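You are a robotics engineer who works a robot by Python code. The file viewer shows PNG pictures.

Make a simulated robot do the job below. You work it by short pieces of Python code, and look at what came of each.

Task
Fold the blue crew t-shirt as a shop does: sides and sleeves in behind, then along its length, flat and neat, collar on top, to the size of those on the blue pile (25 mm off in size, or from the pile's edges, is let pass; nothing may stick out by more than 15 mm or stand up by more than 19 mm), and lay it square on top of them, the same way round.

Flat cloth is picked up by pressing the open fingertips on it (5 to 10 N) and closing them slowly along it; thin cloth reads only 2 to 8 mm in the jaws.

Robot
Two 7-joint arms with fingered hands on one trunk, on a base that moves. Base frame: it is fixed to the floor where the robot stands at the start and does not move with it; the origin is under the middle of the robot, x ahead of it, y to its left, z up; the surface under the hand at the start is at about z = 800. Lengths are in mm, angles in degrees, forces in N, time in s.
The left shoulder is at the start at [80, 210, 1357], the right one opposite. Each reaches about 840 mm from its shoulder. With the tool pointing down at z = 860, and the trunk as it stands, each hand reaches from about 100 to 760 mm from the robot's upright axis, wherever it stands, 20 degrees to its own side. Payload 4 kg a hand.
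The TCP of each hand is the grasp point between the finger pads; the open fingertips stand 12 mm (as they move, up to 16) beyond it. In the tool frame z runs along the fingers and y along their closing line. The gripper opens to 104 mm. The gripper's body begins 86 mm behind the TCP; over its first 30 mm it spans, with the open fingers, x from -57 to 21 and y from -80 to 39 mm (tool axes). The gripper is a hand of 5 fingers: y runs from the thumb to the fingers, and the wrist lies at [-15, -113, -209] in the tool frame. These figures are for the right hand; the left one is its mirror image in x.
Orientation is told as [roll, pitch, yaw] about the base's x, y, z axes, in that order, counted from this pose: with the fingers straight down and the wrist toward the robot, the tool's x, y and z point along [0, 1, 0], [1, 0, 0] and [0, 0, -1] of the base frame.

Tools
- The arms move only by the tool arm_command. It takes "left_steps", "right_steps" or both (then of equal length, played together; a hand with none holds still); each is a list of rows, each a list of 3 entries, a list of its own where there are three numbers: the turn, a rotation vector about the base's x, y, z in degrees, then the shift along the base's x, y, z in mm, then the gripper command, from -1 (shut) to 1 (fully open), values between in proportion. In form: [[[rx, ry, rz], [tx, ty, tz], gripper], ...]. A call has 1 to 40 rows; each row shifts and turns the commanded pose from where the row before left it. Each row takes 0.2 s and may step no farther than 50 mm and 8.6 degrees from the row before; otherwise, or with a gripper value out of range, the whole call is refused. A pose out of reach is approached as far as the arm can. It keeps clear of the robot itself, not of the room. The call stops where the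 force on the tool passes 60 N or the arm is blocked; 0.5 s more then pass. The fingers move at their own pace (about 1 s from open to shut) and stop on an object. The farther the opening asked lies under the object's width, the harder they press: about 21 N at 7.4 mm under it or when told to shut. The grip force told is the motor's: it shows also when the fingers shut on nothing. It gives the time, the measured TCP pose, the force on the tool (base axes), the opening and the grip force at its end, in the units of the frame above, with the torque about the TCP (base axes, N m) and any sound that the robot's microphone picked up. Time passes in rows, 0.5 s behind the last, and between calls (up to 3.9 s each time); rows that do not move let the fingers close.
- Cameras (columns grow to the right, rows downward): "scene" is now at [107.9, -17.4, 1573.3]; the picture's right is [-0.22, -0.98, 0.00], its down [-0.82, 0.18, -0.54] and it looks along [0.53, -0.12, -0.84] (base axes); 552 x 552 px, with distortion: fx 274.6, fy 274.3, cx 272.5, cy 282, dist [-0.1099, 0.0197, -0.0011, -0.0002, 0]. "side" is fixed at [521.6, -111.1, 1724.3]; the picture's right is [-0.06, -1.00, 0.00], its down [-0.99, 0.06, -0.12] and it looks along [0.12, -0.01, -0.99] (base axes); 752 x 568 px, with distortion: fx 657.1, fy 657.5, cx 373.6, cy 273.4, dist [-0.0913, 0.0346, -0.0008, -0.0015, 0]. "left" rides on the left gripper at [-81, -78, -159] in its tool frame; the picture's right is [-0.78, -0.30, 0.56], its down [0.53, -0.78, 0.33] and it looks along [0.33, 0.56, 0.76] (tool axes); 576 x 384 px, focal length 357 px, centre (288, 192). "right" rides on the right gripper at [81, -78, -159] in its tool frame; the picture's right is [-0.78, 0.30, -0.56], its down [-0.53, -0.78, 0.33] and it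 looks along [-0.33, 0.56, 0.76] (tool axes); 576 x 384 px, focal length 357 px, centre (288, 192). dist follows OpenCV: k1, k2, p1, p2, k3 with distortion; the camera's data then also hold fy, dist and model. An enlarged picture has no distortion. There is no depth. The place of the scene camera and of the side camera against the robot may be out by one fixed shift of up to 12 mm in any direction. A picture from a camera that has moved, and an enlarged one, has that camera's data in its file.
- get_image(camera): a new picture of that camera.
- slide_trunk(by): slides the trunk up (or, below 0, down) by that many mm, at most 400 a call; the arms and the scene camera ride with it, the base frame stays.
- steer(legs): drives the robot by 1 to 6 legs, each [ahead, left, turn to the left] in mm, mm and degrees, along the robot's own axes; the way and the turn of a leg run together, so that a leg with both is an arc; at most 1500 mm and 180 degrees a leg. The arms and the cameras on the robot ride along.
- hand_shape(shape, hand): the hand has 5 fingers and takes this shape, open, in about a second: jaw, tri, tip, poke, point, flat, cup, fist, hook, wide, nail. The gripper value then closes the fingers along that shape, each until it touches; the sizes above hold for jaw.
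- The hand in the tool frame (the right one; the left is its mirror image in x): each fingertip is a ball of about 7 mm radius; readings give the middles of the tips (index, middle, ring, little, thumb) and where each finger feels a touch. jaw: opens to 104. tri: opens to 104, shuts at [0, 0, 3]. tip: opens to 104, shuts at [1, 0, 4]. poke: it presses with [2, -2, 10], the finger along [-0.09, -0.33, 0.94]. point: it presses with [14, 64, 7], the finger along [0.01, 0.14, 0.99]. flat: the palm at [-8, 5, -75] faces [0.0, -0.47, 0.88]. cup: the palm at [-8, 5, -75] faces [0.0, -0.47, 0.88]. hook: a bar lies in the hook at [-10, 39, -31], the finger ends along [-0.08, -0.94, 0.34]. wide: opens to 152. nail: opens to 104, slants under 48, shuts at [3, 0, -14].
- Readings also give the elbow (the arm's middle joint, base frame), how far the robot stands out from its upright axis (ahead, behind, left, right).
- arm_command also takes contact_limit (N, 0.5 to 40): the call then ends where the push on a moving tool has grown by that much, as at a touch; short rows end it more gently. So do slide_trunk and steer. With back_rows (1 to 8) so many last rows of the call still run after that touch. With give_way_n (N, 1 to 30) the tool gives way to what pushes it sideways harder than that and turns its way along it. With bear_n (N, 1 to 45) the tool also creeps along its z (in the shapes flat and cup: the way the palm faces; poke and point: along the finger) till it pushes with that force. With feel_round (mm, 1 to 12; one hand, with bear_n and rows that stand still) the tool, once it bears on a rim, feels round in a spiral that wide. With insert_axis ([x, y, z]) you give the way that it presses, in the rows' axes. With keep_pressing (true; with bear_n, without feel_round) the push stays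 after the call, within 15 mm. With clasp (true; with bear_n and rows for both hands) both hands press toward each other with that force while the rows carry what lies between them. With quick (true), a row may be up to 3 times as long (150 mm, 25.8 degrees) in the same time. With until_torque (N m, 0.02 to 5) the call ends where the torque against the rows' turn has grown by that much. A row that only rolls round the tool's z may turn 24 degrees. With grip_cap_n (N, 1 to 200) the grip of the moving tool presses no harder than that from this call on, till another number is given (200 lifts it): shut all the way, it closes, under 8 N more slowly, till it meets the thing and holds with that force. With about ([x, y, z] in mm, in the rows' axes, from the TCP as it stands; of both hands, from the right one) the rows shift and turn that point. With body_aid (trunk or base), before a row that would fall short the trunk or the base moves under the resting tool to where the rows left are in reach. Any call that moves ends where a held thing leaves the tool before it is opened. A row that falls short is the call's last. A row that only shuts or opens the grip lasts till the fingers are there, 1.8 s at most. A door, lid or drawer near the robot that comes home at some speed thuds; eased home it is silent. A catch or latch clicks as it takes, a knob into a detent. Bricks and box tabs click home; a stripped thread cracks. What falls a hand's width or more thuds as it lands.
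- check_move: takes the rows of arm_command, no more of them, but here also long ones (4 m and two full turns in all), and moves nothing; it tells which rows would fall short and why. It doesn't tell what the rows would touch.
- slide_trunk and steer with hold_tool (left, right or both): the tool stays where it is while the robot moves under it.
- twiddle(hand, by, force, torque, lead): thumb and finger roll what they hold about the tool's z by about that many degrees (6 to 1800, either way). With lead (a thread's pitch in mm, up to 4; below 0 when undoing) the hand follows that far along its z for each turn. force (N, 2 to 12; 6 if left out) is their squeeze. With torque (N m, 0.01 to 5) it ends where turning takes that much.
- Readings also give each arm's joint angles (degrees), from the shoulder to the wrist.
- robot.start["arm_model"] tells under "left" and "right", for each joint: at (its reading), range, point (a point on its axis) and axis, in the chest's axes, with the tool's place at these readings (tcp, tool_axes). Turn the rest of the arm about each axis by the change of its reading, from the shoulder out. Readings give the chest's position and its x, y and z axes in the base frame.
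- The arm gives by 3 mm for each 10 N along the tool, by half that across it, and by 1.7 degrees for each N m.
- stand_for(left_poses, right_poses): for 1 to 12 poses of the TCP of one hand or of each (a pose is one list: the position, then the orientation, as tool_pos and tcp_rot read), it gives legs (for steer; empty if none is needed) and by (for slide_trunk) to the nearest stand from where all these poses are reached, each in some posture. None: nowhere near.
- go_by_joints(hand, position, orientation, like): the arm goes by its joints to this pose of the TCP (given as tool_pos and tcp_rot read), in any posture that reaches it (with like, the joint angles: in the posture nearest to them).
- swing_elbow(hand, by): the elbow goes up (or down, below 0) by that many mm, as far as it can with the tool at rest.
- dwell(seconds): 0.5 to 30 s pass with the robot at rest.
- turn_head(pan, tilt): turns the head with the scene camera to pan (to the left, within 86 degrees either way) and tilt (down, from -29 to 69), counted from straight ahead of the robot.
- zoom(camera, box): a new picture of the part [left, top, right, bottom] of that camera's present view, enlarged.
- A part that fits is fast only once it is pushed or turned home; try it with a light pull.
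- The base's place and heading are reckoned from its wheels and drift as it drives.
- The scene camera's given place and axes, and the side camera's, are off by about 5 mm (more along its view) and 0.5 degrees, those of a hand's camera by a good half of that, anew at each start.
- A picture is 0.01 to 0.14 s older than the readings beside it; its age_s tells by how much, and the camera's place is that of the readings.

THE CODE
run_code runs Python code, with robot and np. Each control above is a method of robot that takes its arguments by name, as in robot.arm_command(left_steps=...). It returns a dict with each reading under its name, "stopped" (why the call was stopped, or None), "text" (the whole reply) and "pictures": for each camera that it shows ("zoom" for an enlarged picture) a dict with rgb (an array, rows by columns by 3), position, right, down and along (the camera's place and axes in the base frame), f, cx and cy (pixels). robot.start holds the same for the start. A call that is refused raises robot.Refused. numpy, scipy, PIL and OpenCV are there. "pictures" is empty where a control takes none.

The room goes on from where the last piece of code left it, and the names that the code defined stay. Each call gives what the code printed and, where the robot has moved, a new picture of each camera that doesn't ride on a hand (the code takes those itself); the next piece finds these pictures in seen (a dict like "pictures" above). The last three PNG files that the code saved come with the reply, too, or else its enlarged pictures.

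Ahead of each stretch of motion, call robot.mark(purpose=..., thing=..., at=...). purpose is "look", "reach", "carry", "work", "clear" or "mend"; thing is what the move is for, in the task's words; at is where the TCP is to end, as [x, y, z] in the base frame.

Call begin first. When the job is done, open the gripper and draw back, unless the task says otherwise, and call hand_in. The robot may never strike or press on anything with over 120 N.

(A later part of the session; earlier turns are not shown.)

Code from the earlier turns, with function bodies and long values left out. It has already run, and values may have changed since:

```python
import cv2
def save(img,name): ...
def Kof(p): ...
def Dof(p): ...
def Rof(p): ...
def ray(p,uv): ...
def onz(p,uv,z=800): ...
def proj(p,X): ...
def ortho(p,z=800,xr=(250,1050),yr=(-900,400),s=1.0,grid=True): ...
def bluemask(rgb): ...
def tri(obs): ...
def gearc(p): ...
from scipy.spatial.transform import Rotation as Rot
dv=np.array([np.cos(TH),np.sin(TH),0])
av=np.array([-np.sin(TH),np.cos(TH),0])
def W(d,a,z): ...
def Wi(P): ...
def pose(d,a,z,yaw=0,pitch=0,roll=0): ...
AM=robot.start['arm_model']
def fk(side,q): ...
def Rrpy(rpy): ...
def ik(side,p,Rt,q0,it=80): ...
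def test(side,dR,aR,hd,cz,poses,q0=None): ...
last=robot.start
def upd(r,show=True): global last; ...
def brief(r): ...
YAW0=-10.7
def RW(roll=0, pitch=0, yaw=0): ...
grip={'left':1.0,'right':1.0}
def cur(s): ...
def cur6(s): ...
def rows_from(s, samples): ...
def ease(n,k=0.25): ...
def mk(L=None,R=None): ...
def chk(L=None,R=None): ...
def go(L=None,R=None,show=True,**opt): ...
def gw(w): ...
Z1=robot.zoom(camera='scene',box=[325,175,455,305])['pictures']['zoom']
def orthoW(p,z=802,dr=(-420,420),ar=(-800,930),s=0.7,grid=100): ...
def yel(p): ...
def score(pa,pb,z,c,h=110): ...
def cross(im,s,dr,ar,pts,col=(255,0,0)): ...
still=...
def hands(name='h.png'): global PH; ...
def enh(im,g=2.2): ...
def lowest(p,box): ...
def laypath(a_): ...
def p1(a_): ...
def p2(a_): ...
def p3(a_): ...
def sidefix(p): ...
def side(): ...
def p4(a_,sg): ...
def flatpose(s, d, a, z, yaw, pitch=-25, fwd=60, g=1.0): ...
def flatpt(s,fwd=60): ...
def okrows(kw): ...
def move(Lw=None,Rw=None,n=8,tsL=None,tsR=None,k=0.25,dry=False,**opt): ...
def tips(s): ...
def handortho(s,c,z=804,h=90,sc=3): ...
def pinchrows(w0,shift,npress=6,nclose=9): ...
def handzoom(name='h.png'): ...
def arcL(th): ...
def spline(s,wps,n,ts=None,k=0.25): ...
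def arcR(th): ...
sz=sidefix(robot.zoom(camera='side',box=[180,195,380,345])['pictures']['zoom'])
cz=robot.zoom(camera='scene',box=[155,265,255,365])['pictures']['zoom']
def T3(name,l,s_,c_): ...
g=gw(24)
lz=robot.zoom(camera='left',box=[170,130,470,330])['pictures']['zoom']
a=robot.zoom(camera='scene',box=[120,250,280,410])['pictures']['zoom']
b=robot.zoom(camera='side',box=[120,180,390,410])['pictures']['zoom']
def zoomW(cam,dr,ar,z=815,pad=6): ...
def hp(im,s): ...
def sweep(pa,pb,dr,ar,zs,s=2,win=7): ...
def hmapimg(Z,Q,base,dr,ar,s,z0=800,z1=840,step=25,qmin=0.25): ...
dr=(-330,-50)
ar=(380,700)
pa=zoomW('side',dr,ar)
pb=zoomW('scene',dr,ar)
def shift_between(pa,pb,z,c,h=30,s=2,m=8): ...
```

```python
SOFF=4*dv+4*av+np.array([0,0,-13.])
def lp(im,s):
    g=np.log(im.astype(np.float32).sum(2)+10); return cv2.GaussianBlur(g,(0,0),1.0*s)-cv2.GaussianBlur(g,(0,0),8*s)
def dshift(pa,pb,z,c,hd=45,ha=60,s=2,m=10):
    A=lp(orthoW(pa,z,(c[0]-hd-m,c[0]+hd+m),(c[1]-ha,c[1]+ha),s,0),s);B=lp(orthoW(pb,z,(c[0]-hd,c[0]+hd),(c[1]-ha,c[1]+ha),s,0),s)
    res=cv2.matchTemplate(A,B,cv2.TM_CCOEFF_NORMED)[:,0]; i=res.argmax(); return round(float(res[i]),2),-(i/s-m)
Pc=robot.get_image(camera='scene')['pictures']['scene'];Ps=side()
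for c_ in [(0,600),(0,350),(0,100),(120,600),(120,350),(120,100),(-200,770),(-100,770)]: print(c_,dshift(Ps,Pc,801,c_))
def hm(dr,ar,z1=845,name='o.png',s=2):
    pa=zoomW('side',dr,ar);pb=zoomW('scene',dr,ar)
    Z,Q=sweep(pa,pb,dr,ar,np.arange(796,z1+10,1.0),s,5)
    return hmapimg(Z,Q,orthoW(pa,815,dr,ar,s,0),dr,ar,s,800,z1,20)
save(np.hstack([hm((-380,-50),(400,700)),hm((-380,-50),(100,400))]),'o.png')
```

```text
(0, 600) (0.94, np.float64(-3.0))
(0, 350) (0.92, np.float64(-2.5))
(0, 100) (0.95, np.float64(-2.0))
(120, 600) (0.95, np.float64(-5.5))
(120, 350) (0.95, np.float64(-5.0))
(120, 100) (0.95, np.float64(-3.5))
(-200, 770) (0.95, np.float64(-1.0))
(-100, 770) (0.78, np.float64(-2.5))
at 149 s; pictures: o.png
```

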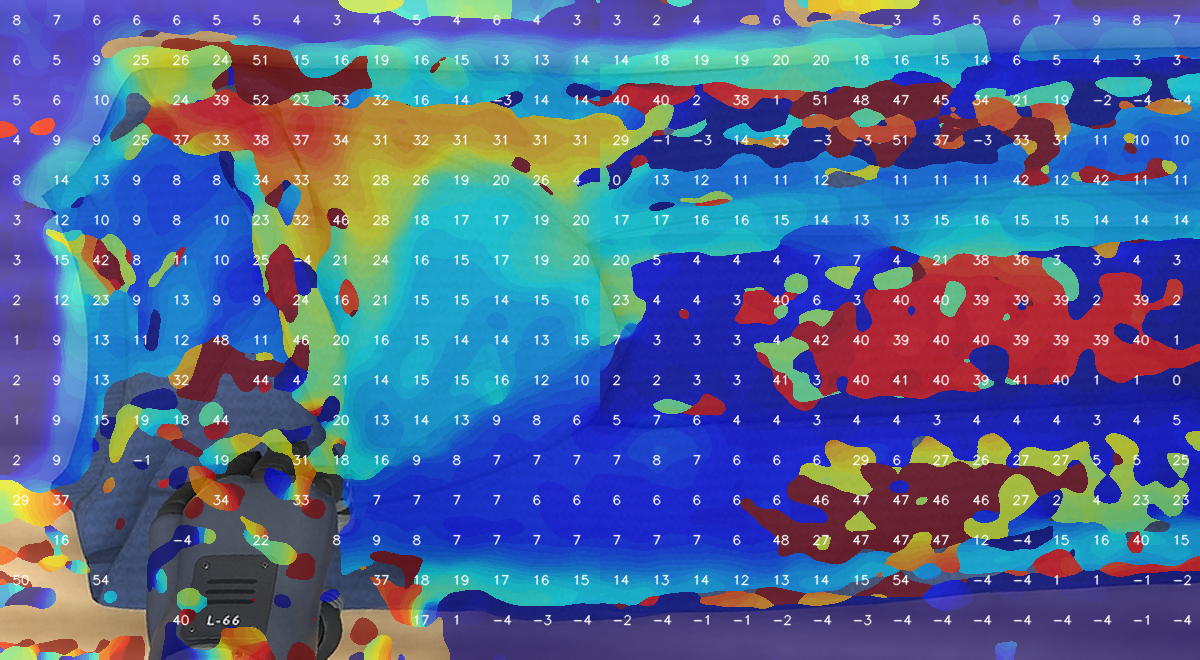

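```python
from scipy.optimize import least_squares
# gather raw zoom pairs
def rawzoom(cam,dr,ar):
    q=zoomW(cam,dr,ar)
    if cam=='side': q=dict(q); q['position']=np.array(q['position'])-SOFF
    return q
def adj(p,x):
    q=dict(p); Rm=Rot.from_rotvec(np.radians(x[3:6])).as_matrix()
    q['position']=np.array(p['position'])+x[:3]
    for k in ('right','down','along'): q[k]=Rm@np.array(p[k])
    return q
x0=np.r_[SOFF,0,0,0]
obs=[]
for ar_ in [(-30,250),(200,480),(430,710)]:
    dr_=(-370,-60); A_=rawzoom('side',dr_,ar_); B_=rawzoom('scene',dr_,ar_)
    for d_ in range(-300,-130,35):
        for a_ in range(ar_[0]+45,ar_[1]-40,45):
            q,sd,sa=shift_between(adj(A_,x0),B_,806,(d_,a_),20,2,7)
            if q>0.6 and abs(sd)<6.5 and abs(sa)<6.5:
                obs.append((A_,proj(adj(A_,x0),W(d_+sd,a_+sa,806))[0],B_,proj(B_,W(d_,a_,806))[0]))
print(len(obs))
PsR=robot.get_image(camera='side')['pictures']['side']
tob=[]
for c_ in [(0,600),(0,350),(0,100),(120,600),(120,350),(120,100),(-200,770),(60,480),(60,220),(180,480),(180,220)]:
    q,sd=dshift(adj(PsR,x0),Pc,801,c_)
    if q>0.85: tob.append((proj(adj(PsR,x0),W(c_[0]+sd,c_[1],801))[0],c_[0]))
# near table edge
def edge_d(p,a_):
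    im=orthoW(p,801,(-420,-372),(a_-30,a_+30),4,0).astype(float); g=(im[...,0]-im[...,2]).mean(1); return -372-(np.argmin(np.gradient(cv2.GaussianBlur(g,(0,0),2).ravel())))/4
print([(edge_d(adj(PsR,x0),a_),edge_d(Pc,a_)) for a_ in (150,250,350,440)])
def res(x):
    r=[]
    for A_,ua,B_,ub in obs:
        Aq=adj(A_,x); da=ray(Aq,ua)[0]; db=ray(B_,ub)[0]; n=np.cross(da,db); n/=np.linalg.norm(n)
        r.append((Aq['position']-B_['position'])@n)
    for u,d_ in tob: r.append(2*(Wi(onz(adj(PsR,x),u,801))[0,0]-d_))
    # flat body between the flaps lies at 805
    for A_,ua,B_,ub in obs:
        X=Wi(tri([(adj(A_,x),ua),(B_,ub)]))[0]
        if -235<X[0]<-190 and 60<X[1]<340: r.append(0.7*(X[2]-805))
    return np.r_[r,(x[:3]-SOFF)/15,x[3:]/0.8]
sol=least_squares(res,x0,loss='soft_l1'); XS=sol.x
print(np.round(XS,2),np.abs(res(x0)).mean(),np.abs(res(XS)).mean())
def sidefix(p): return adj(p,XS)
save(np.hstack([hm((-380,-50),(400,700)),hm((-380,-50),(100,400))]),'o.png')
save(hm((-380,-50),(-40,200)),'b.png')
```

```text
49
[(np.float64(-395.5), np.float64(-398.75)), (np.float64(-395.25), np.float64(-398.75)), (np.float64(-395.0), np.float64(-398.25)), (np.float64(-394.5), np.float64(-398.5))]
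Traceback (most recent call last):
  File "code51", line 43, in <module>
    sol=least_squares(res,x0,loss='soft_l1'); XS=sol.x
ValueError: could not broadcast input array from shape (78,) into shape (80,)
at 149 s; pictures: 260_zoom.png, 262_zoom.png, 264_zoom.png
```

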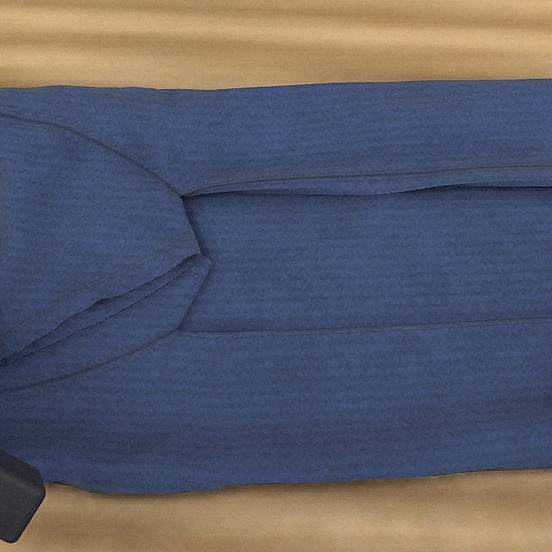

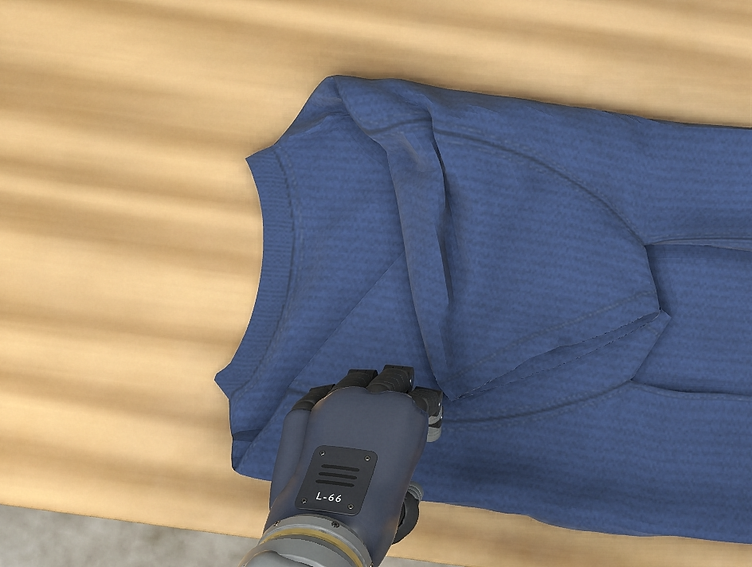

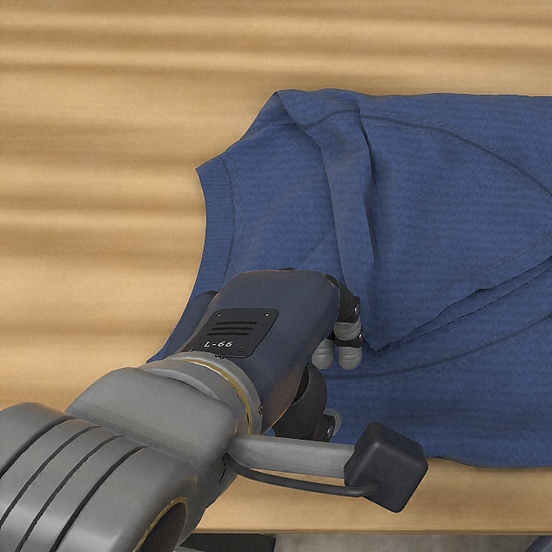

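```python
flat=[o for o in obs if (lambda X:-235<X[0]<-190 and 60<X[1]<340)(Wi(tri([(adj(o[0],x0),o[1]),(o[2],o[3])]))[0])]
for a_ in (150,250,350,440): tob.append((proj(adj(PsR,x0),W(edge_d(adj(PsR,x0),a_),a_,801))[0],edge_d(Pc,a_)+1))
def res(x):
    r=[]
    for A_,ua,B_,ub in obs:
        Aq=adj(A_,x); da=ray(Aq,ua)[0]; db=ray(B_,ub)[0]; n=np.cross(da,db); n/=np.linalg.norm(n)
        r.append((Aq['position']-B_['position'])@n)
    for u,d_ in tob: r.append(2*(Wi(onz(adj(PsR,x),u,801))[0,0]-d_))
    for A_,ua,B_,ub in flat: r.append(0.3*(tri([(adj(A_,x),ua),(B_,ub)])[2]-805))
    return np.r_[r,(x[:3]-SOFF)/15,x[3:]/0.8]
sol=least_squares(res,x0,loss='soft_l1'); XS=sol.x
print(list(np.round(XS,2)),np.abs(res(x0)).mean(),np.abs(res(XS)).mean())
def sidefix(p): return adj(p,XS)
save(np.hstack([hm((-380,-50),(400,700)),hm((-380,-50),(100,400))]),'o.png')
save(hm((-380,-50),(-40,200)),'b.png')
```

```text
[np.float64(-5.61), np.float64(1.6), np.float64(-4.03), np.float64(0.03), np.float64(-0.59), np.float64(-0.14)] 2.3978451707327415 0.37021967355110347
at 149 s; pictures: o.png, b.png
```

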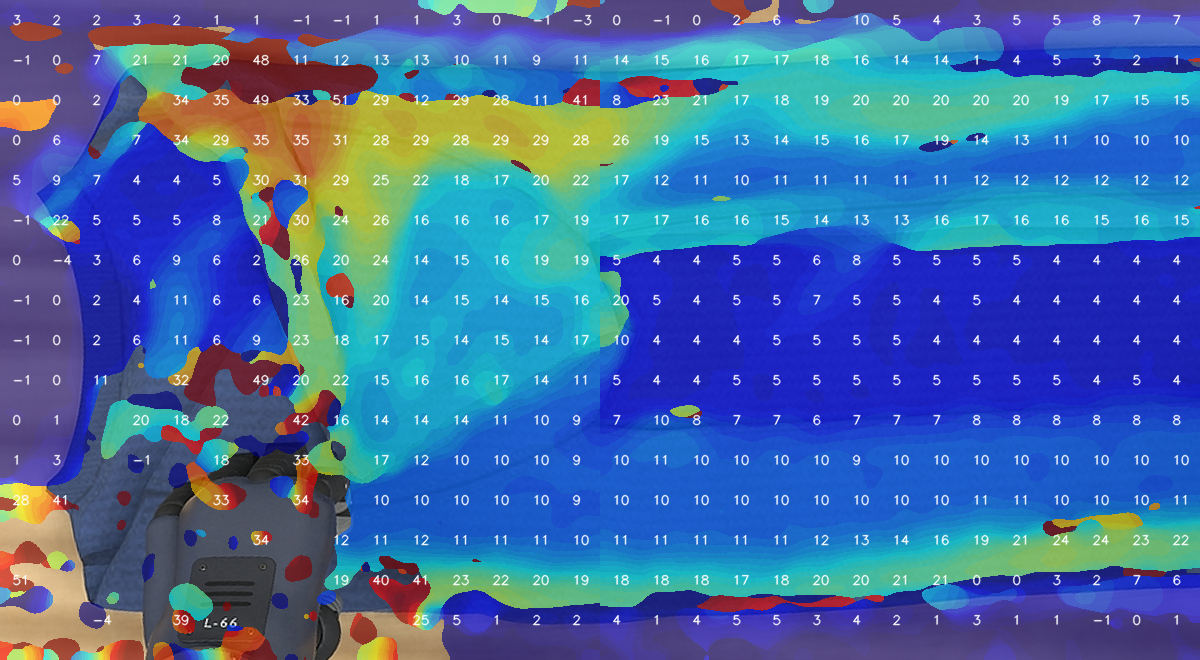

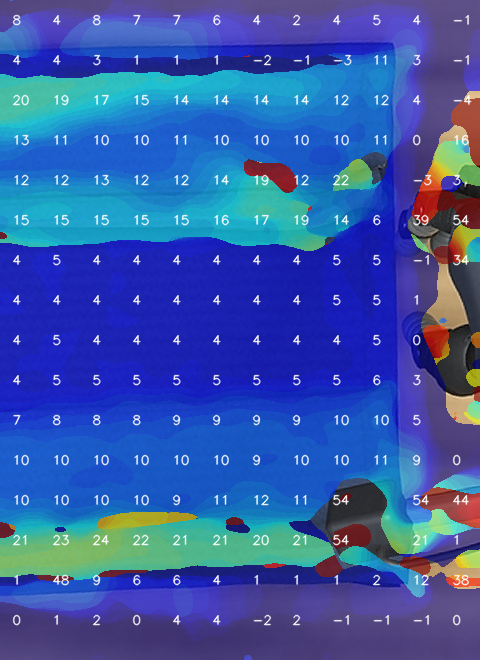

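```python
robot.mark(purpose='work',thing='blue crew t-shirt, pat the second fold and sleeve flat',at=W(*flatpose('left',-130,582,808,-15)[:3]).tolist())
r=upd(robot.hand_shape(shape='flat',hand='left'),False)
r=upd(robot.hand_shape(shape='flat',hand='right'),False)
grip['left']=grip['right']=1.0
print(flatpt('left'),flatpt('right'))
Lw=[flatpose('left',-190,545,905,-8,-14),flatpose('left',-140,552,865,-15,-25),flatpose('left',-133,558,836,-15,-26),flatpose('left',-130,580,816,-15,-26),flatpose('left',-130,583,809,-15,-26)]
Rw=[flatpose('right',-125,170,905,30,-16),flatpose('right',-108,350,872,64,-25),flatpose('right',-106,385,840,68,-26),flatpose('right',-101,386,818,68,-26),flatpose('right',-100,386,808,68,-26)]
r=move(Lw,Rw,20,tsL=[0,2,4,5,5.8,6.1],tsR=[0,2,4,5,5.8,6.1])
if r: 
    r=upd(robot.arm_command(left_steps=still(1,14),right_steps=still(1,14),bear_n=15))
    print(flatpt('left'),flatpt('right'))
hands()
```

```text
[-265.7  529.6  907.8] [-142.     5.6  916.5]
t 155.8 stopped None base [210.0, -61.5, -10.8] chest [210.8, -61.6, 1218.2]
  left dAz [-161.7  587.1  749.9] rot [0.2, -26.0, -26.0] F [-1.3, -0.6, 1.8] w 96.0 g 0.1 q [-61. -44.  40.  95.  24.   1.   6.] elb [-608.  732. 1011.]
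  right dAz [-115.7  358.3  749.1] rot [0.2, -26.0, 57.4] F [-1.9, 0.0, 1.1] w 0.0 g 0.0 q [-36.   9.  34.  73.  60. -63. -87.] elb [-472.  155.  918.]
t 159.4 stopped None base [210.0, -61.5, -10.8] chest [209.0, -61.5, 1218.3]
  left dAz [-160.5  585.1  743.9] rot [-0.8, -27.6, -25.5] F [0.5, 1.1, 14.2] w 0.0 g 0.0 q [-62. -43.  39.  93.  24.   4.   6.] elb [-603.  732. 1009.]
  right dAz [-114.7  359.2  744.8] rot [0.5, -26.9, 57.2] F [0.0, 0.5, 15.1] w 0.0 g 0.0 q [-36.   9.  34.  71.  61. -63. -89.] elb [-470.  156.  918.]
[-130.5  582.7  804.1] [-98.5 385.4 804.6]
at 159 s; pictures: scene, side, h.png
```

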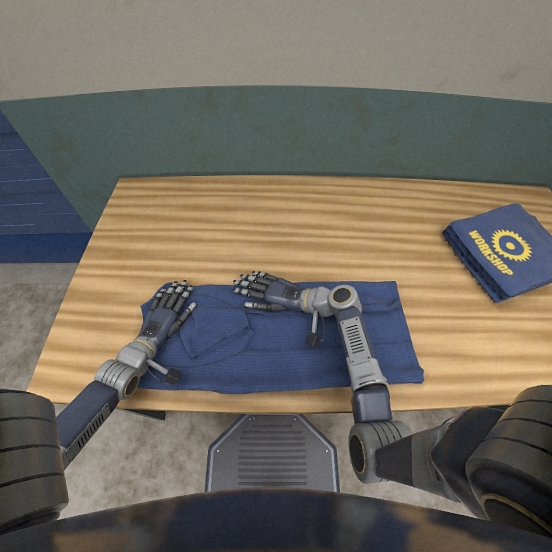

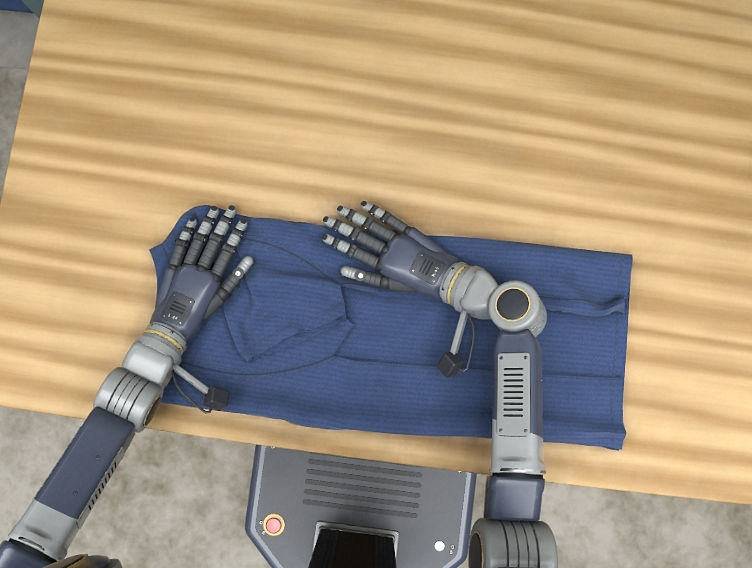

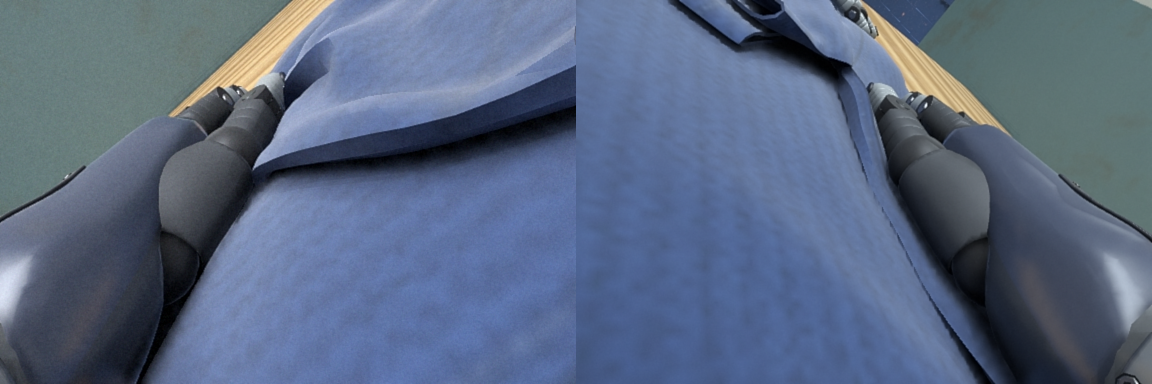

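```python
robot.mark(purpose='work',thing='blue crew t-shirt, pat the second fold flat',at=W(*flatpose('left',-102,495,808,-62)[:3]).tolist())
Lw=[flatpose('left',-130,582,835,-17,-26),flatpose('left',-118,545,862,-40,-25),flatpose('left',-106,498,848,-60,-26),flatpose('left',-102,495,820,-62,-26),flatpose('left',-101,495,808,-62,-26)]
Rw=[flatpose('right',-100,382,835,68,-26),flatpose('right',-102,320,855,68,-26),flatpose('right',-102,258,842,68,-26),flatpose('right',-98,255,820,68,-26),flatpose('right',-97,255,808,68,-26)]
r=move(Lw,Rw,14,tsL=[0,1,2.3,3.6,4.5,5],tsR=[0,1,2.3,3.6,4.5,5])
if r: 
    r=upd(robot.arm_command(left_steps=still(1,10),right_steps=still(1,10),bear_n=15))
    print(flatpt('left'),flatpt('right'))
```

```text
t 163.4 stopped None base [210.0, -61.5, -10.8] chest [209.3, -61.4, 1218.1]
  left dAz [-122.   521.3  745.5] rot [0.3, -25.4, -72.7] F [-4.2, 2.1, 15.2] w 96.0 g 0.1 q [-106.  -52.   62.   71.  -37.   39.   70.] elb [-440.  787. 1041.]
  right dAz [-114.7  227.2  744.6] rot [-0.3, -25.5, 57.7] F [-2.4, -0.6, 11.4] w 0.0 g 0.0 q [ -18.   12.   42.   70.   55.  -85. -100.] elb [-449.  156.  920.]
t 166.2 stopped None base [210.0, -61.5, -10.8] chest [209.4, -61.4, 1218.0]
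  left dAz [-121.   521.2  746.4] rot [0.2, -25.6, -72.8] F [-2.1, 0.6, 14.2] w 96.0 g 0.0 q [-106.  -52.   62.   71.  -37.   39.   70.] elb [-440.  787. 1041.]
  right dAz [-113.9  227.8  744.8] rot [-0.3, -26.1, 57.7] F [-1.6, 0.7, 15.0] w 0.0 g 0.1 q [ -18.   12.   42.   70.   55.  -85. -100.] elb [-448.  155.  921.]
[-102.   495.4  805.6] [-98.1 255.1 804.3]
at 166 s; pictures: scene, side
```

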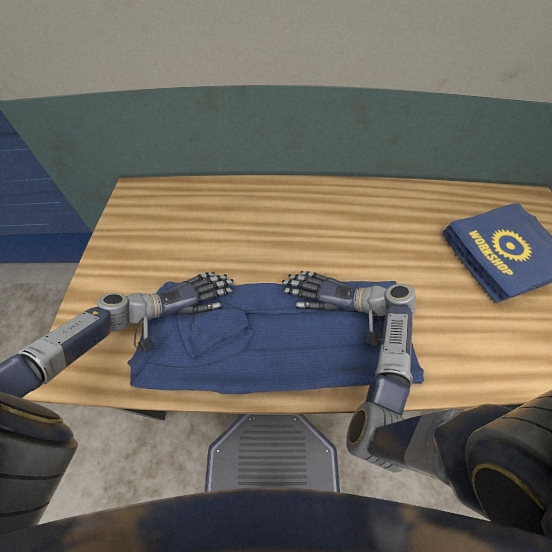

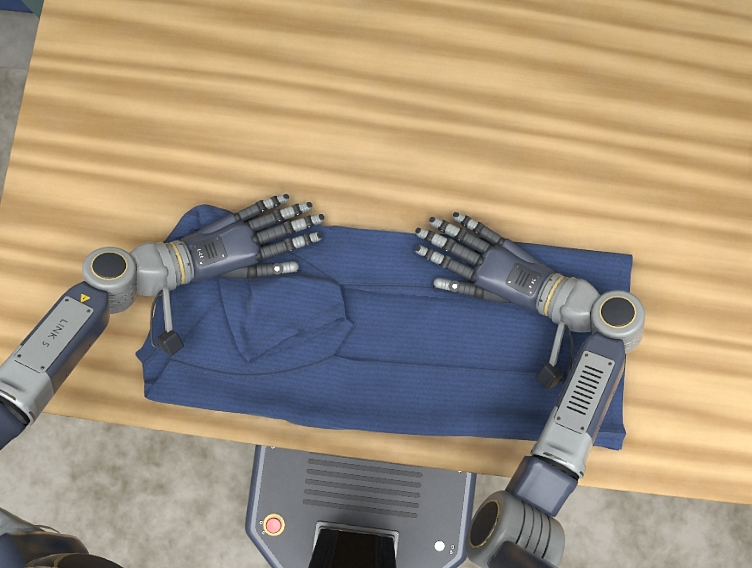

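```python
robot.mark(purpose='clear',thing='blue crew t-shirt, second fold',at=W(-60,150,900).tolist())
Lw=[flatpose('left',-102,495,850,-62,-25),[-60,480,880,0,-12,-58,1],[-20,440,920,0,-5,-55,1]]
Rw=[flatpose('right',-100,252,850,66,-25),[-130,130,880,0,-12,35,1],[-160,20,920,0,-4,5,1]]
r=move(Lw,Rw,12,tsL=[0,1,2.6,4],tsR=[0,1,2.6,4])
save(np.hstack([hm((-380,-50),(400,700)),hm((-380,-50),(100,400))]),'o.png')
```

```text
NOT MOVED, rows 17 left hand would fall short: row 9, 10, 11, 12, 13, 14, 15, 16 (row 9: joint 1 at its end (1 is at the shoulder); short by 19.0 mm and 2.0 degrees; another posture of the arm reaches the last pose; with body_aid the robot looks for a place from which the rows are in reach)
left fingertips at the last pose, as now bent (base frame): [[796.0, -154.0, 944.0], [821.0, -154.0, 939.0], [838.0, -137.0, 944.0], [848.0, -107.0, 956.0], [752.0, -128.0, 963.0]]
right fingertips at the last pose, as now bent (base frame): [[649.0, -450.0, 941.0], [656.0, -472.0, 937.0], [645.0, -494.0, 941.0], [621.0, -514.0, 952.0], [611.0, -417.0, 961.0]]
at 166 s; pictures: scene, side, o.png
```

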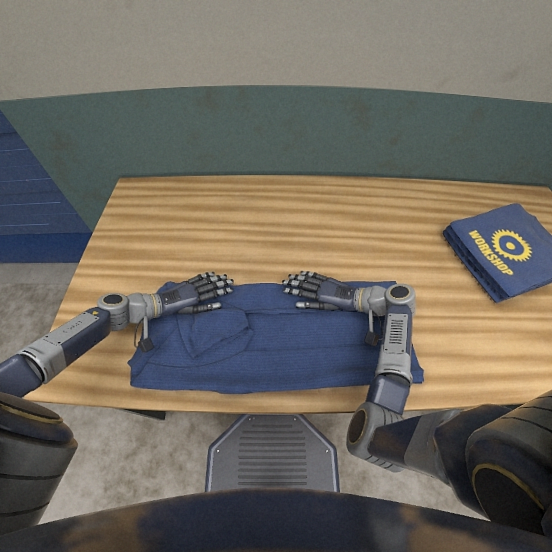

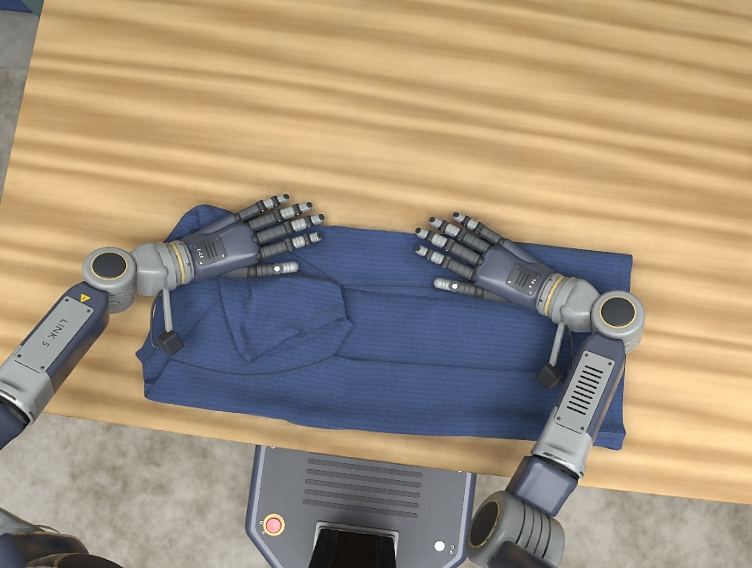

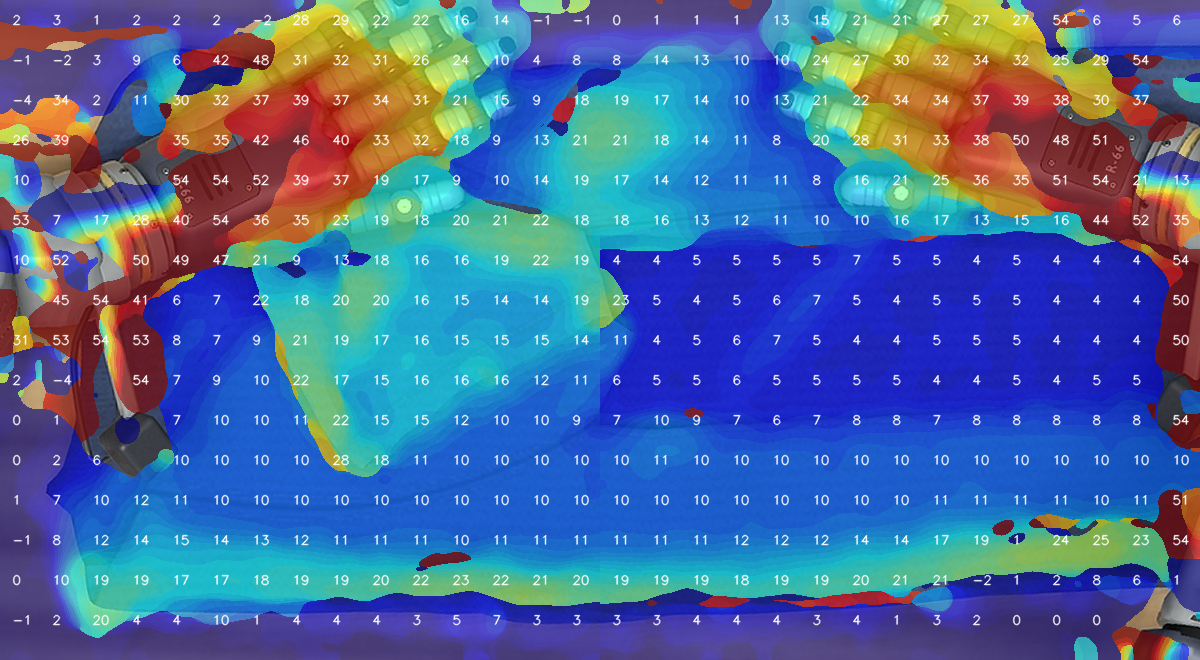

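```python
def seg_box(p,q,lo,hi):
    t=np.linspace(0,1,8)[:,None]; X=p+(q-p)*t
    return np.linalg.norm(np.maximum(0,np.maximum(lo-X,X-hi)),axis=1).min()
def solve(side,stand,pose,q0=None,it=60):
    dR,aR,hd,cz=stand; Rz=Rot.from_euler('z',hd,degrees=True).as_matrix()
    pp=Rz.T@np.array([pose[0]-dR,pose[1]-aR,pose[2]-cz]); Rt=Rz.T@Rrpy(pose[3:6])
    if q0 is None: q0=[0,30,20,85,0,-75,0]
    q,e,er,P=ik(side,pp,Rt,q0,it)
    rg=np.array(AM[side]['range']); mg=np.minimum(q-rg[:,0],rg[:,1]-q)
    body=min(seg_box(P[3],P[5],np.array([-120,-150,-330]),np.array([85,150,80])),seg_box((P[2]+P[3])/2,P[3],np.array([-120,-150,-330]),np.array([85,150,80])))
    Pw=P@Rz.T+np.array([dR,aR,cz])
    return dict(q=q,e=e+5*er,mg=mg.min(),body=body,elb=Pw[3],wr=Pw[5])
def show(side,stand,poses,q0=None):
    for ps in poses:
        s=solve(side,stand,ps,q0); q0=s['q']
        print(side[0],np.round(ps[:6]).astype(int),'err %.0f mg %.0f body %.0f'%(s['e'],s['mg'],s['body']),s['q'].round().astype(int),'elb',s['elb'].round().astype(int),'wr',s['wr'].round().astype(int))
    return q0
PC=np.array([-14.,-241.]); PA=np.radians(18.7)
def PL(u,n): return PC+u*np.array([np.sin(PA),-np.cos(PA)])+n*np.array([np.cos(PA),np.sin(PA)])
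YU=np.degrees(PA)-90
def pp_(u,n,z,pitch,yaw): return list(PL(u,n))+[z,0,pitch,YU+yaw]
print('hem start')
for st in [(-570,200,-30,1218),(-570,150,-25,1218)]:
    print(st); show('left',st,[[-113,25,815,0,0,-100],[-100,-50,930,0,0,-95]]); show('right',st,[[-295,25,815,0,0,-70],[-280,-60,930,0,0,-60]])
print('hem end')
for st in [(-480,-330,-30,1218),(-490,-380,-25,1218)]:
    print(st); show('left',st,[pp_(200,91,930,0,-10),pp_(295,91,865,0,-10),pp_(300,95,875,30,-15)]); show('right',st,[pp_(200,-91,930,0,20),pp_(295,-91,865,0,20),pp_(300,-95,875,30,15)])
print('shoulder start')
for st in [(-570,0,-30,1218),(-570,-80,-25,1218)]:
    print(st); show('left',st,[pp_(-290,97,815,0,-15),pp_(-130,97,1090,0,-15)]); show('right',st,[pp_(-290,-97,815,0,15),pp_(-130,-97,1090,0,15)])
```

```text
hem start
(-570, 200, -30, 1218)
l [-113   25  815    0    0 -100] err 0 mg 28 body 84 [  0  22  -5  82  35 -87 -62] elb [-314  297  932] wr [ -79  134 1024]
l [-100  -50  930    0    0  -95] err 0 mg 26 body 137 [  4  42 -23  80  41 -89 -37] elb [-227  268  981] wr [ -75   62 1139]
r [-295   25  815    0    0  -70] err 0 mg 5 body 28 [ -54    7   -6  100  -38 -110   88] elb [-590  -16  917] wr [-348  127 1024]
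r [-280  -60  930    0    0  -60] err 0 mg 5 body 17 [ -61   15   22  118  -43 -110   45] elb [-558   16  923] wr [-350   31 1139]
(-570, 150, -25, 1218)
l [-113   25  815    0    0 -100] err 0 mg 25 body 84 [  2  21  -7  84  37 -90 -66] elb [-327  275  930] wr [ -79  134 1024]
l [-100  -50  930    0    0  -95] err 0 mg 24 body 139 [  8  41 -29  83  46 -91 -38] elb [-232  262  979] wr [ -75   62 1139]
r [-295   25  815    0    0  -70] err 5 mg 0 body 25 [ -63   10   -2   97  -38 -115   96] elb [-562  -55  918] wr [-348  127 1024]
r [-280  -60  930    0    0  -60] err 0 mg 0 body 2 [ -74   16   28  119  -50 -115   52] elb [-553  -20  923] wr [-350   31 1139]
hem end
(-480, -330, -30, 1218)
l [ 136 -401  930    0    0  -81] err 0 mg 18 body 159 [ 24  44 -11  73  41 -97 -54] elb [-112 -204  988] wr [ 134 -287 1139]
l [ 167 -491  865    0    0  -81] err 0 mg 39 body 168 [ 17  51 -20  50  45 -76 -54] elb [ -91 -232 1012] wr [ 164 -377 1074]
l [ 172 -495  875    0   30  -86] err 0 mg 8 body 192 [  0  76 -31  10  36 -80 -52] elb [ -53 -320 1126] wr [ 187 -500 1113]
r [ -36 -460  930    0    0  -51] err 0 mg 16 body 42 [-65  42  19  78 -48 -99  54] elb [-368 -438  981] wr [-119 -380 1139]
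r [  -6 -550  865    0    0  -51] err 0 mg 33 body 49 [-59  38  30  73 -47 -82  48] elb [-370 -460  971] wr [ -88 -470 1074]
r [  -8 -556  875    0   30  -56] err 0 mg 24 body 91 [-52  61  57  56 -51 -91  33] elb [-284 -441 1062] wr [ -17 -569 1113]
(-490, -380, -25, 1218)
l [ 136 -401  930    0    0  -81] err 0 mg 18 body 167 [ 25  47 -13  68  45 -97 -58] elb [-123 -219  999] wr [ 134 -287 1139]
l [ 167 -491  865    0    0  -81] err 0 mg 39 body 173 [ 16  53 -22  46  49 -76 -59] elb [-103 -249 1022] wr [ 164 -377 1074]
l [ 172 -495  875    0   30  -86] err 0 mg 5 body 192 [ -1  77 -34   7  39 -79 -57] elb [ -66 -340 1133] wr [ 187 -500 1113]
r [ -36 -460  930    0    0  -51] err 0 mg 15 body 39 [ -68   45   22   74  -52 -100   60] elb [-368 -462  992] wr [-119 -380 1139]
r [  -6 -550  865    0    0  -51] err 0 mg 31 body 43 [-63  40  34  72 -52 -84  53] elb [-372 -485  976] wr [ -88 -470 1074]
r [  -8 -556  875    0   30  -56] err 0 mg 24 body 83 [-55  62  63  59 -56 -91  37] elb [-292 -456 1069] wr [ -17 -569 1113]
shoulder start
(-570, 0, -30, 1218)
l [-15  65 815   0   0 -86] err 0 mg 14 body 115 [  38   24   -4   79   40 -101  -82] elb [-294  159  935] wr [  -8  179 1024]
l [  36  -87 1090    0    0  -86] err 0 mg 23 body 230 [ 42  76 -49  72  82 -92 -34] elb [-118  216 1131] wr [  44   27 1299]
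r [-199    3  815    0    0  -56] err 0 mg 13 body 27 [ -72   36   -2   62  -36 -102   93] elb [-488 -114  963] wr [-274   89 1024]
r [-148 -149 1090    0    0  -56] err 0 mg 19 body 9 [-83  73  49  83 -86 -96  33] elb [-448   14 1116] wr [-223  -63 1299]
(-570, -80, -25, 1218)
l [-15  65 815   0   0 -86] err 0 mg 12 body 133 [  46   29  -11   73   43 -103  -88] elb [-293  127  945] wr [  -8  179 1024]
l [  36  -87 1090    0    0  -86] err 0 mg 23 body 236 [ 47  78 -54  71  91 -92 -40] elb [-146  202 1145] wr [  44   27 1299]
r [-199    3  815    0    0  -56] err 0 mg 13 body 27 [ -76   46   -1   46  -35 -102  104] elb [-459 -147  995] wr [-274   89 1024]
r [-148 -149 1090    0    0  -56] err 0 mg 16 body 0 [-87  75  50  77 -92 -99  44] elb [-468  -43 1126] wr [-223  -63 1299]
at 166 s; pictures: none, as the robot has not moved
```

```python
def pw(u,n,z,pitch,yaw): return list(PL(u,n))+[z,0,pitch,yaw]
print('hem start'); st=(-570,60,4,1218)
ql=show('left',st,[[-295,60,900,0,0,-70],[-295,25,815,0,0,-75],[-205,20,950,0,0,-62]]); qr=show('right',st,[[-113,25,900,0,0,70],[-113,25,815,0,0,72],[-28,62,950,0,0,85]])
print('hem end'); st=(-475,-385,4,1218)
ql=show('left',st,[pw(180,-91,950,0,-60),pw(295,-91,865,0,-56)],ql); qr=show('right',st,[pw(180,91,950,0,86),pw(295,91,865,0,88)],qr)
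print('shoulder start'); st=(-545,-70,4,1218)
ql=show('left',st,[pw(-295,-97,900,0,-51),pw(-295,-97,815,0,-51),pw(-160,-97,1080,0,-51)],ql); qr=show('right',st,[pw(-295,97,900,0,89),pw(-295,97,815,0,89),pw(-160,97,1080,-10,89)],qr)
print('fold end'); st=(-465,-385,4,1218)
ql=show('left',st,[pw(160,-97,1080,0,-51),pw(300,-97,880,25,-51),pw(380,-97,880,5,-51)],ql); qr=show('right',st,[pw(160,97,1080,-10,89),pw(300,97,880,-30,85),pw(380,97,880,-5,80)],qr)
```

```text
hem start
l [-295   60  900    0    0  -70] err 0 mg 19 body 48 [-26   0  -7 126  23 -96 -32] elb [-522  284  917] wr [-320  172 1109]
l [-295   25  815    0    0  -75] err 0 mg 36 body 40 [-29  -4  -9 111  23 -78 -40] elb [-543  296  919] wr [-310  138 1024]
l [-205   20  950    0    0  -62] err 0 mg 16 body 78 [-16  25 -21 111  25 -99 -16] elb [-398  259  937] wr [-245  127 1159]
r [-113   25  900    0    0   70] err 0 mg 17 body 92 [  4  24 -12  99  36 -98 -45] elb [-374 -149  935] wr [-138  -87 1109]
r [-113   25  815    0    0   72] err 0 mg 30 body 83 [ 11  17 -20  90  37 -85 -55] elb [-408 -159  925] wr [-134  -88 1024]
r [-28  62 950   0   0  85] err 0 mg 28 body 180 [ 17  55 -44  71  67 -87 -48] elb [-247 -209 1035] wr [ -23  -52 1159]
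hem end
l [ -42 -441  950    0    0  -60] err 0 mg 25 body 118 [ -6  37 -34  97  33 -90 -12] elb [-243 -164  968] wr [ -86 -335 1159]
l [  -6 -550  865    0    0  -56] err 0 mg 49 body 118 [-20  43 -39  69  28 -66  -3] elb [-221 -211  988] wr [ -57 -447 1074]
r [ 130 -382  950    0    0   86] err 0 mg 34 body 197 [ 13  67 -51  49  78 -81 -58] elb [-115 -645 1091] wr [ 137 -497 1159]
r [ 167 -491  865    0    0   88] err 0 mg 22 body 199 [ 15  67 -49  24  82 -80 -86] elb [-118 -656 1090] wr [ 178 -605 1074]
shoulder start
l [-200    7  900    0    0  -51] err 0 mg 20 body 66 [ 23   3 -38 123  24 -95 -30] elb [-485  157  917] wr [-260  105 1109]
l [-200    7  815    0    0  -51] err 0 mg 34 body 35 [ 24  -9 -35 113  21 -80 -45] elb [-543  125  923] wr [-260  105 1024]
l [-157 -121 1080    0    0  -51] err 0 mg 30 body 210 [ 13  80 -66 108  66 -85  33] elb [-205  247 1158] wr [-217  -23 1289]
r [-17  70 900   0   0  89] err 0 mg 46 body 176 [  0  61 -58  54  74 -69 -45] elb [-193 -274 1065] wr [  -4  -44 1109]
r [-17  70 815   0   0  89] err 0 mg 43 body 162 [ -3  55 -56  45  73 -61 -55] elb [-213 -260 1036] wr [  -4  -44 1024]
r [  27  -58 1080    0  -10   89] err 0 mg 31 body 214 [ 20  77 -53  61  95 -84 -50] elb [-178 -369 1137] wr [  39 -207 1266]
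fold end
l [ -55 -424 1080    0    0  -51] err 0 mg 38 body 218 [ 18  86 -71 105  72 -77  31] elb [-130  -42 1192] wr [-114 -326 1289]
l [ -10 -556  880    0   25  -51] err 0 mg 40 body 166 [-26  74 -78  42  69 -74  12] elb [-127 -260 1133] wr [  -7 -536 1118]
l [  16 -632  880    0    5  -51] err 0 mg 42 body 158 [-29  69 -72  44  54 -56  18] elb [-140 -268 1106] wr [ -32 -549 1098]
r [ 129 -361 1080    0  -10   89] err 0 mg 32 body 212 [ 16  80 -53  52  96 -83 -54] elb [ -89 -665 1151] wr [ 142 -510 1266]
r [ 174 -494  880    0  -30   85] err 0 mg 9 body 196 [  18   64  -31   11   96  -87 -106] elb [-120 -664 1072] wr [ 171 -698 1004]
r [ 200 -570  880    0   -5   80] err 0 mg 11 body 207 [ 20  71 -40  13  81 -82 -94] elb [-107 -677 1107] wr [ 192 -702 1079]
at 166 s; pictures: none, as the robot has not moved
```

```python
robot.mark(purpose='clear',thing='blue crew t-shirt, second fold',at=W(-95,270,900).tolist())
Lw=[flatpose('left',-104,495,850,-62,-25),[-150,490,880,0,-14,-58,1]]
Rw=[flatpose('right',-100,255,850,68,-25),[-100,275,905,0,-4,68,1]]
r=move(Lw,Rw,9,tsL=[0,1,3],tsR=[0,1,3])
def rpy_base(roll,pitch,yaw): return RW(roll,pitch,yaw).as_euler('xyz',degrees=True).tolist()
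if r:
    robot.mark(purpose='reach',thing='blue crew t-shirt, hem corners',at=W(-295,25,815).tolist())
    s=solve('left',(-570,338,0,1218),[-272,335,905,0,0,-78]); print(s['q'],s['e'],s['body'])
    r=upd(robot.go_by_joints(hand='left',position=W(-272,335,905).tolist(),orientation=rpy_base(0,0,-78),like=[float(x) for x in s['q']]))
```

```text
t 169.5 stopped None base [210.0, -61.5, -10.8] chest [211.4, -61.5, 1217.8]
  left dAz [-150.6  490.5  872.7] rot [0.5, -12.9, -69.2] F [-2.0, 1.3, 2.2] w 96.0 g 0.0 q [-102.  -67.   68.  107.  -90.   33.  140.] elb [-448.  824. 1105.]
  right dAz [-101.   273.9  896.1] rot [-0.2, -2.8, 57.1] F [-1.1, 0.0, 0.1] w 96.0 g 0.1 q [ -26.   26.   29.   95.   25. -102.  -61.] elb [-389.  189.  940.]
[ -18.1    5.    -7.4  122.4   29.7 -101.   -39.6] 2.391710673984879e-13 55.155762211787945
t 173.6 stopped None base [210.0, -61.5, -10.8] chest [211.3, -62.1, 1218.2]
  left dAz [-272.2  334.8  904.8] rot [0.1, 0.1, -88.9] F [-2.7, 1.2, 2.4] w 96.0 g 0.0 q [ -27.    4.    1.  123.   29. -101.  -40.] elb [-487.  547.  916.]
  right dAz [-100.8  273.7  896. ] rot [-0.2, -2.8, 57.1] F [-1.7, 0.1, 0.8] w 96.0 g 0.0 q [ -26.   26.   29.   95.   25. -102.  -61.] elb [-389.  189.  941.]
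at 174 s; pictures: scene, side
```

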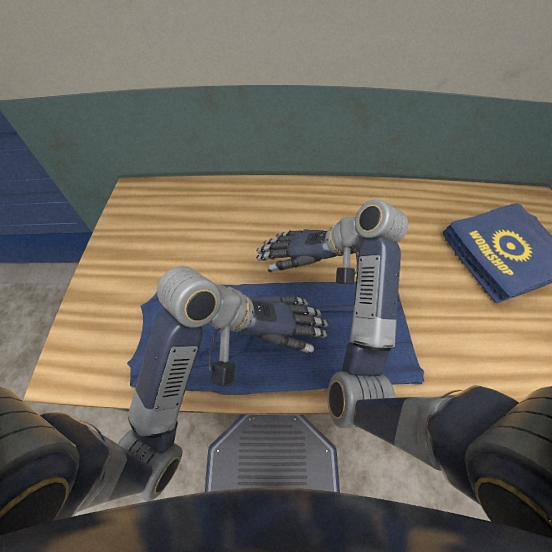

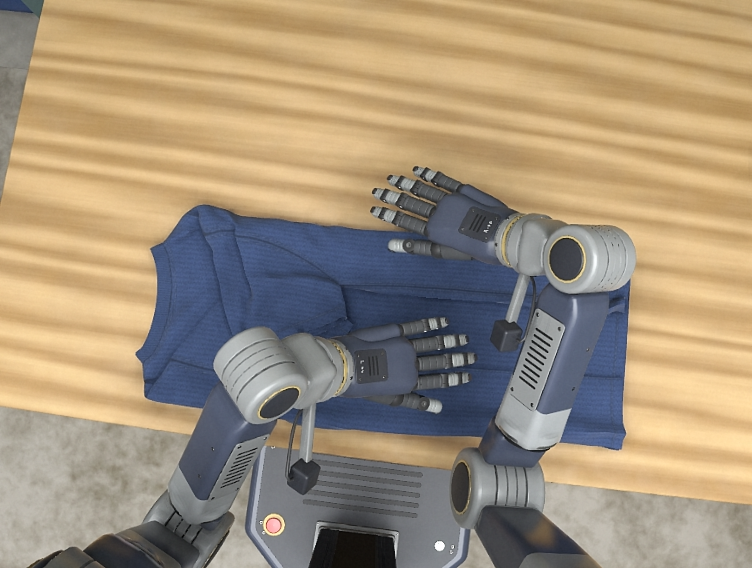

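```python
save(hm((-380,-50),(380,700)),'b.png')
robot.mark(purpose='reach',thing='blue crew t-shirt, hem corners',at=W(-113,25,815).tolist())
r=upd(robot.hand_shape(shape='jaw',hand='left'),False)
r=upd(robot.hand_shape(shape='jaw',hand='right'),False)
grip['left']=grip['right']=1.0
def stand_now():
    x,y,h=last['robot x, y, heading']; v=Wi([x,y,0])[0]; return np.array([v[0],v[1],h-YAW0])
def leg_to(d,a,h):
    s=stand_now(); dh=h-s[2]; ang=np.radians(s[2]+dh/2); D=np.array([d-s[0],a-s[1]])
    return [float(D[0]*np.cos(ang)+D[1]*np.sin(ang)),float(-D[0]*np.sin(ang)+D[1]*np.cos(ang)),float(dh)]
lg=leg_to(-595,35,3); print(lg)
r=upd(robot.steer(legs=[lg])); print(stand_now())
hands()
```

```text
[-32.98137591157022, -302.37034001230313, 3.1000000000000014]
t 178.4 stopped None base [129.4, -355.8, -7.6] chest [129.1, -356.7, 1218.2]
  left dAz [-298.3   45.2  904.7] rot [0.1, 0.1, -85.8] F [-3.3, 0.8, 2.4] w 95.8 g 0.1 q [ -27.    4.    1.  123.   29. -101.  -40.] elb [-524.  246.  916.]
  right dAz [-124.2   -7.1  896. ] rot [-0.2, -2.8, 60.1] F [-1.3, -0.4, -0.4] w 102.9 g 0.0 q [ -26.   26.   29.   95.   25. -102.  -61.] elb [-407. -106.  941.]
[-594.2   34.     3.1]
at 180 s; pictures: scene, side, b.png, h.png
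```

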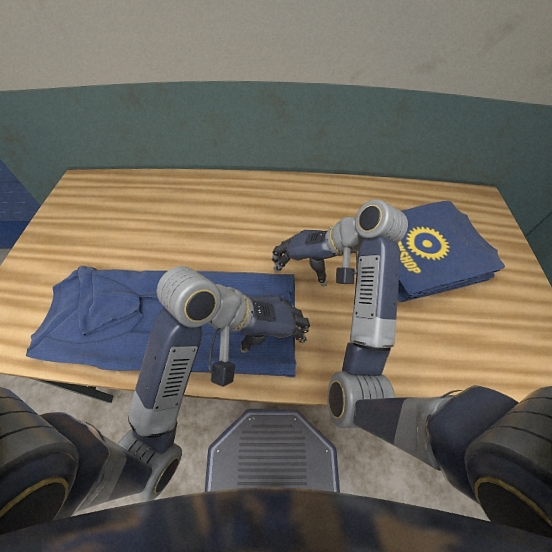

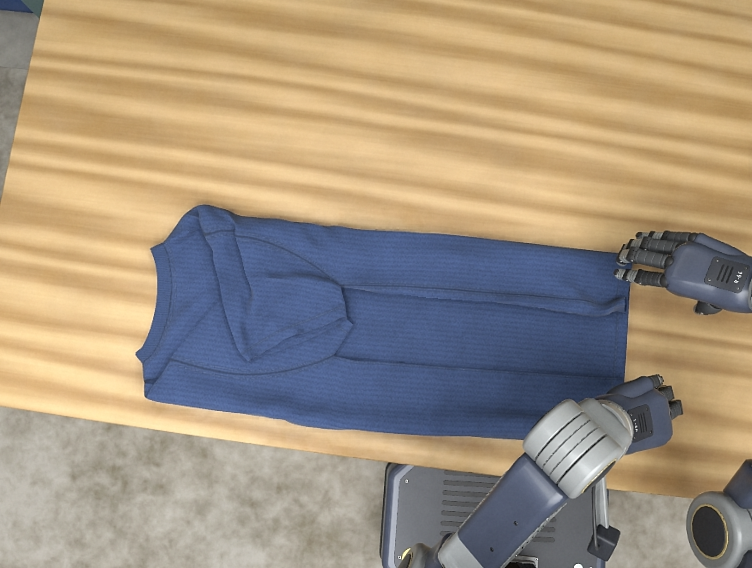

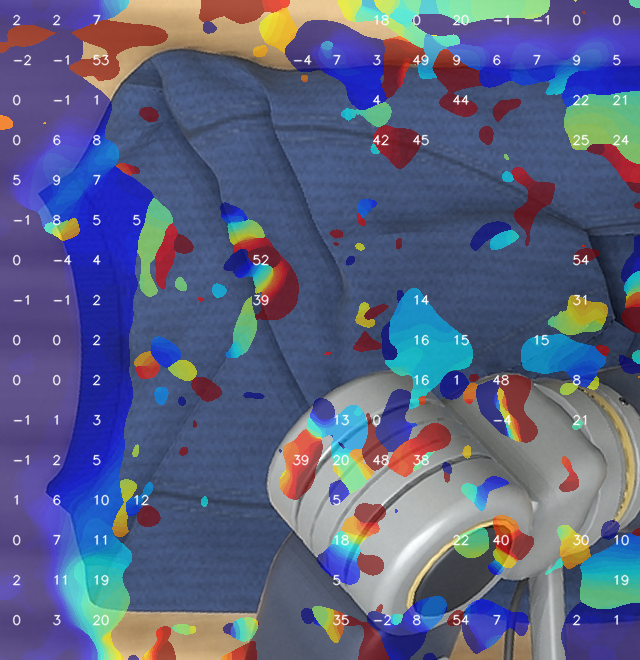

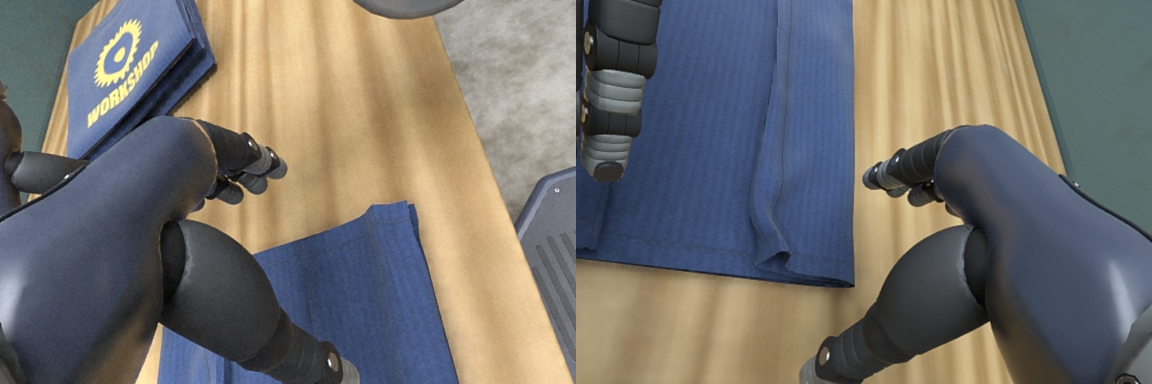

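```python
Pc=robot.get_image(camera='scene')['pictures']['scene'];Ps=side()
dr=(-400,0);ar=(-100,200)
ims=[cross(orthoW(p,808,dr,ar,1.2,50),1.2,dr,ar,np.vstack([tips('left')[:,:2],tips('right')[:,:2]])) for p in (Ps,Pc,PH['left'],PH['right'])]
save(np.hstack(ims),'o.png')
Z2=robot.zoom(camera='scene',box=[380,185,520,325])['pictures']['zoom']
LZ=robot.zoom(camera='left',box=[30,0,270,160])['pictures']['zoom']
for z in (840,845,850,855,860): print(z,score(Z1,Z2,z,(25,-385),80),score(Z2,LZ,z,(25,-385),80),score(Z1,LZ,z,(25,-385),80))
dr=(-220,280);ar=(-650,-150)
save(np.hstack([orthoW(Z2,850,dr,ar,1.3,50),orthoW(PH['left'],850,dr,ar,1.3,50)]),'a.png')
```

```text
840 (0.992, (7, -2)) (0.909, (-17, 10)) (0.936, (-12, 8))
845 (0.991, (5, -2)) (0.89, (-12, 5)) (0.923, (-8, 3))
850 (0.99, (3, -3)) (0.895, (-6, 1)) (0.924, (-3, -2))
855 (0.99, (1, -3)) (0.898, (1, -4)) (0.928, (2, -7))
860 (0.991, (-2, -3)) (0.926, (9, -10)) (0.944, (7, -13))
at 183 s; pictures: o.png, a.png
```

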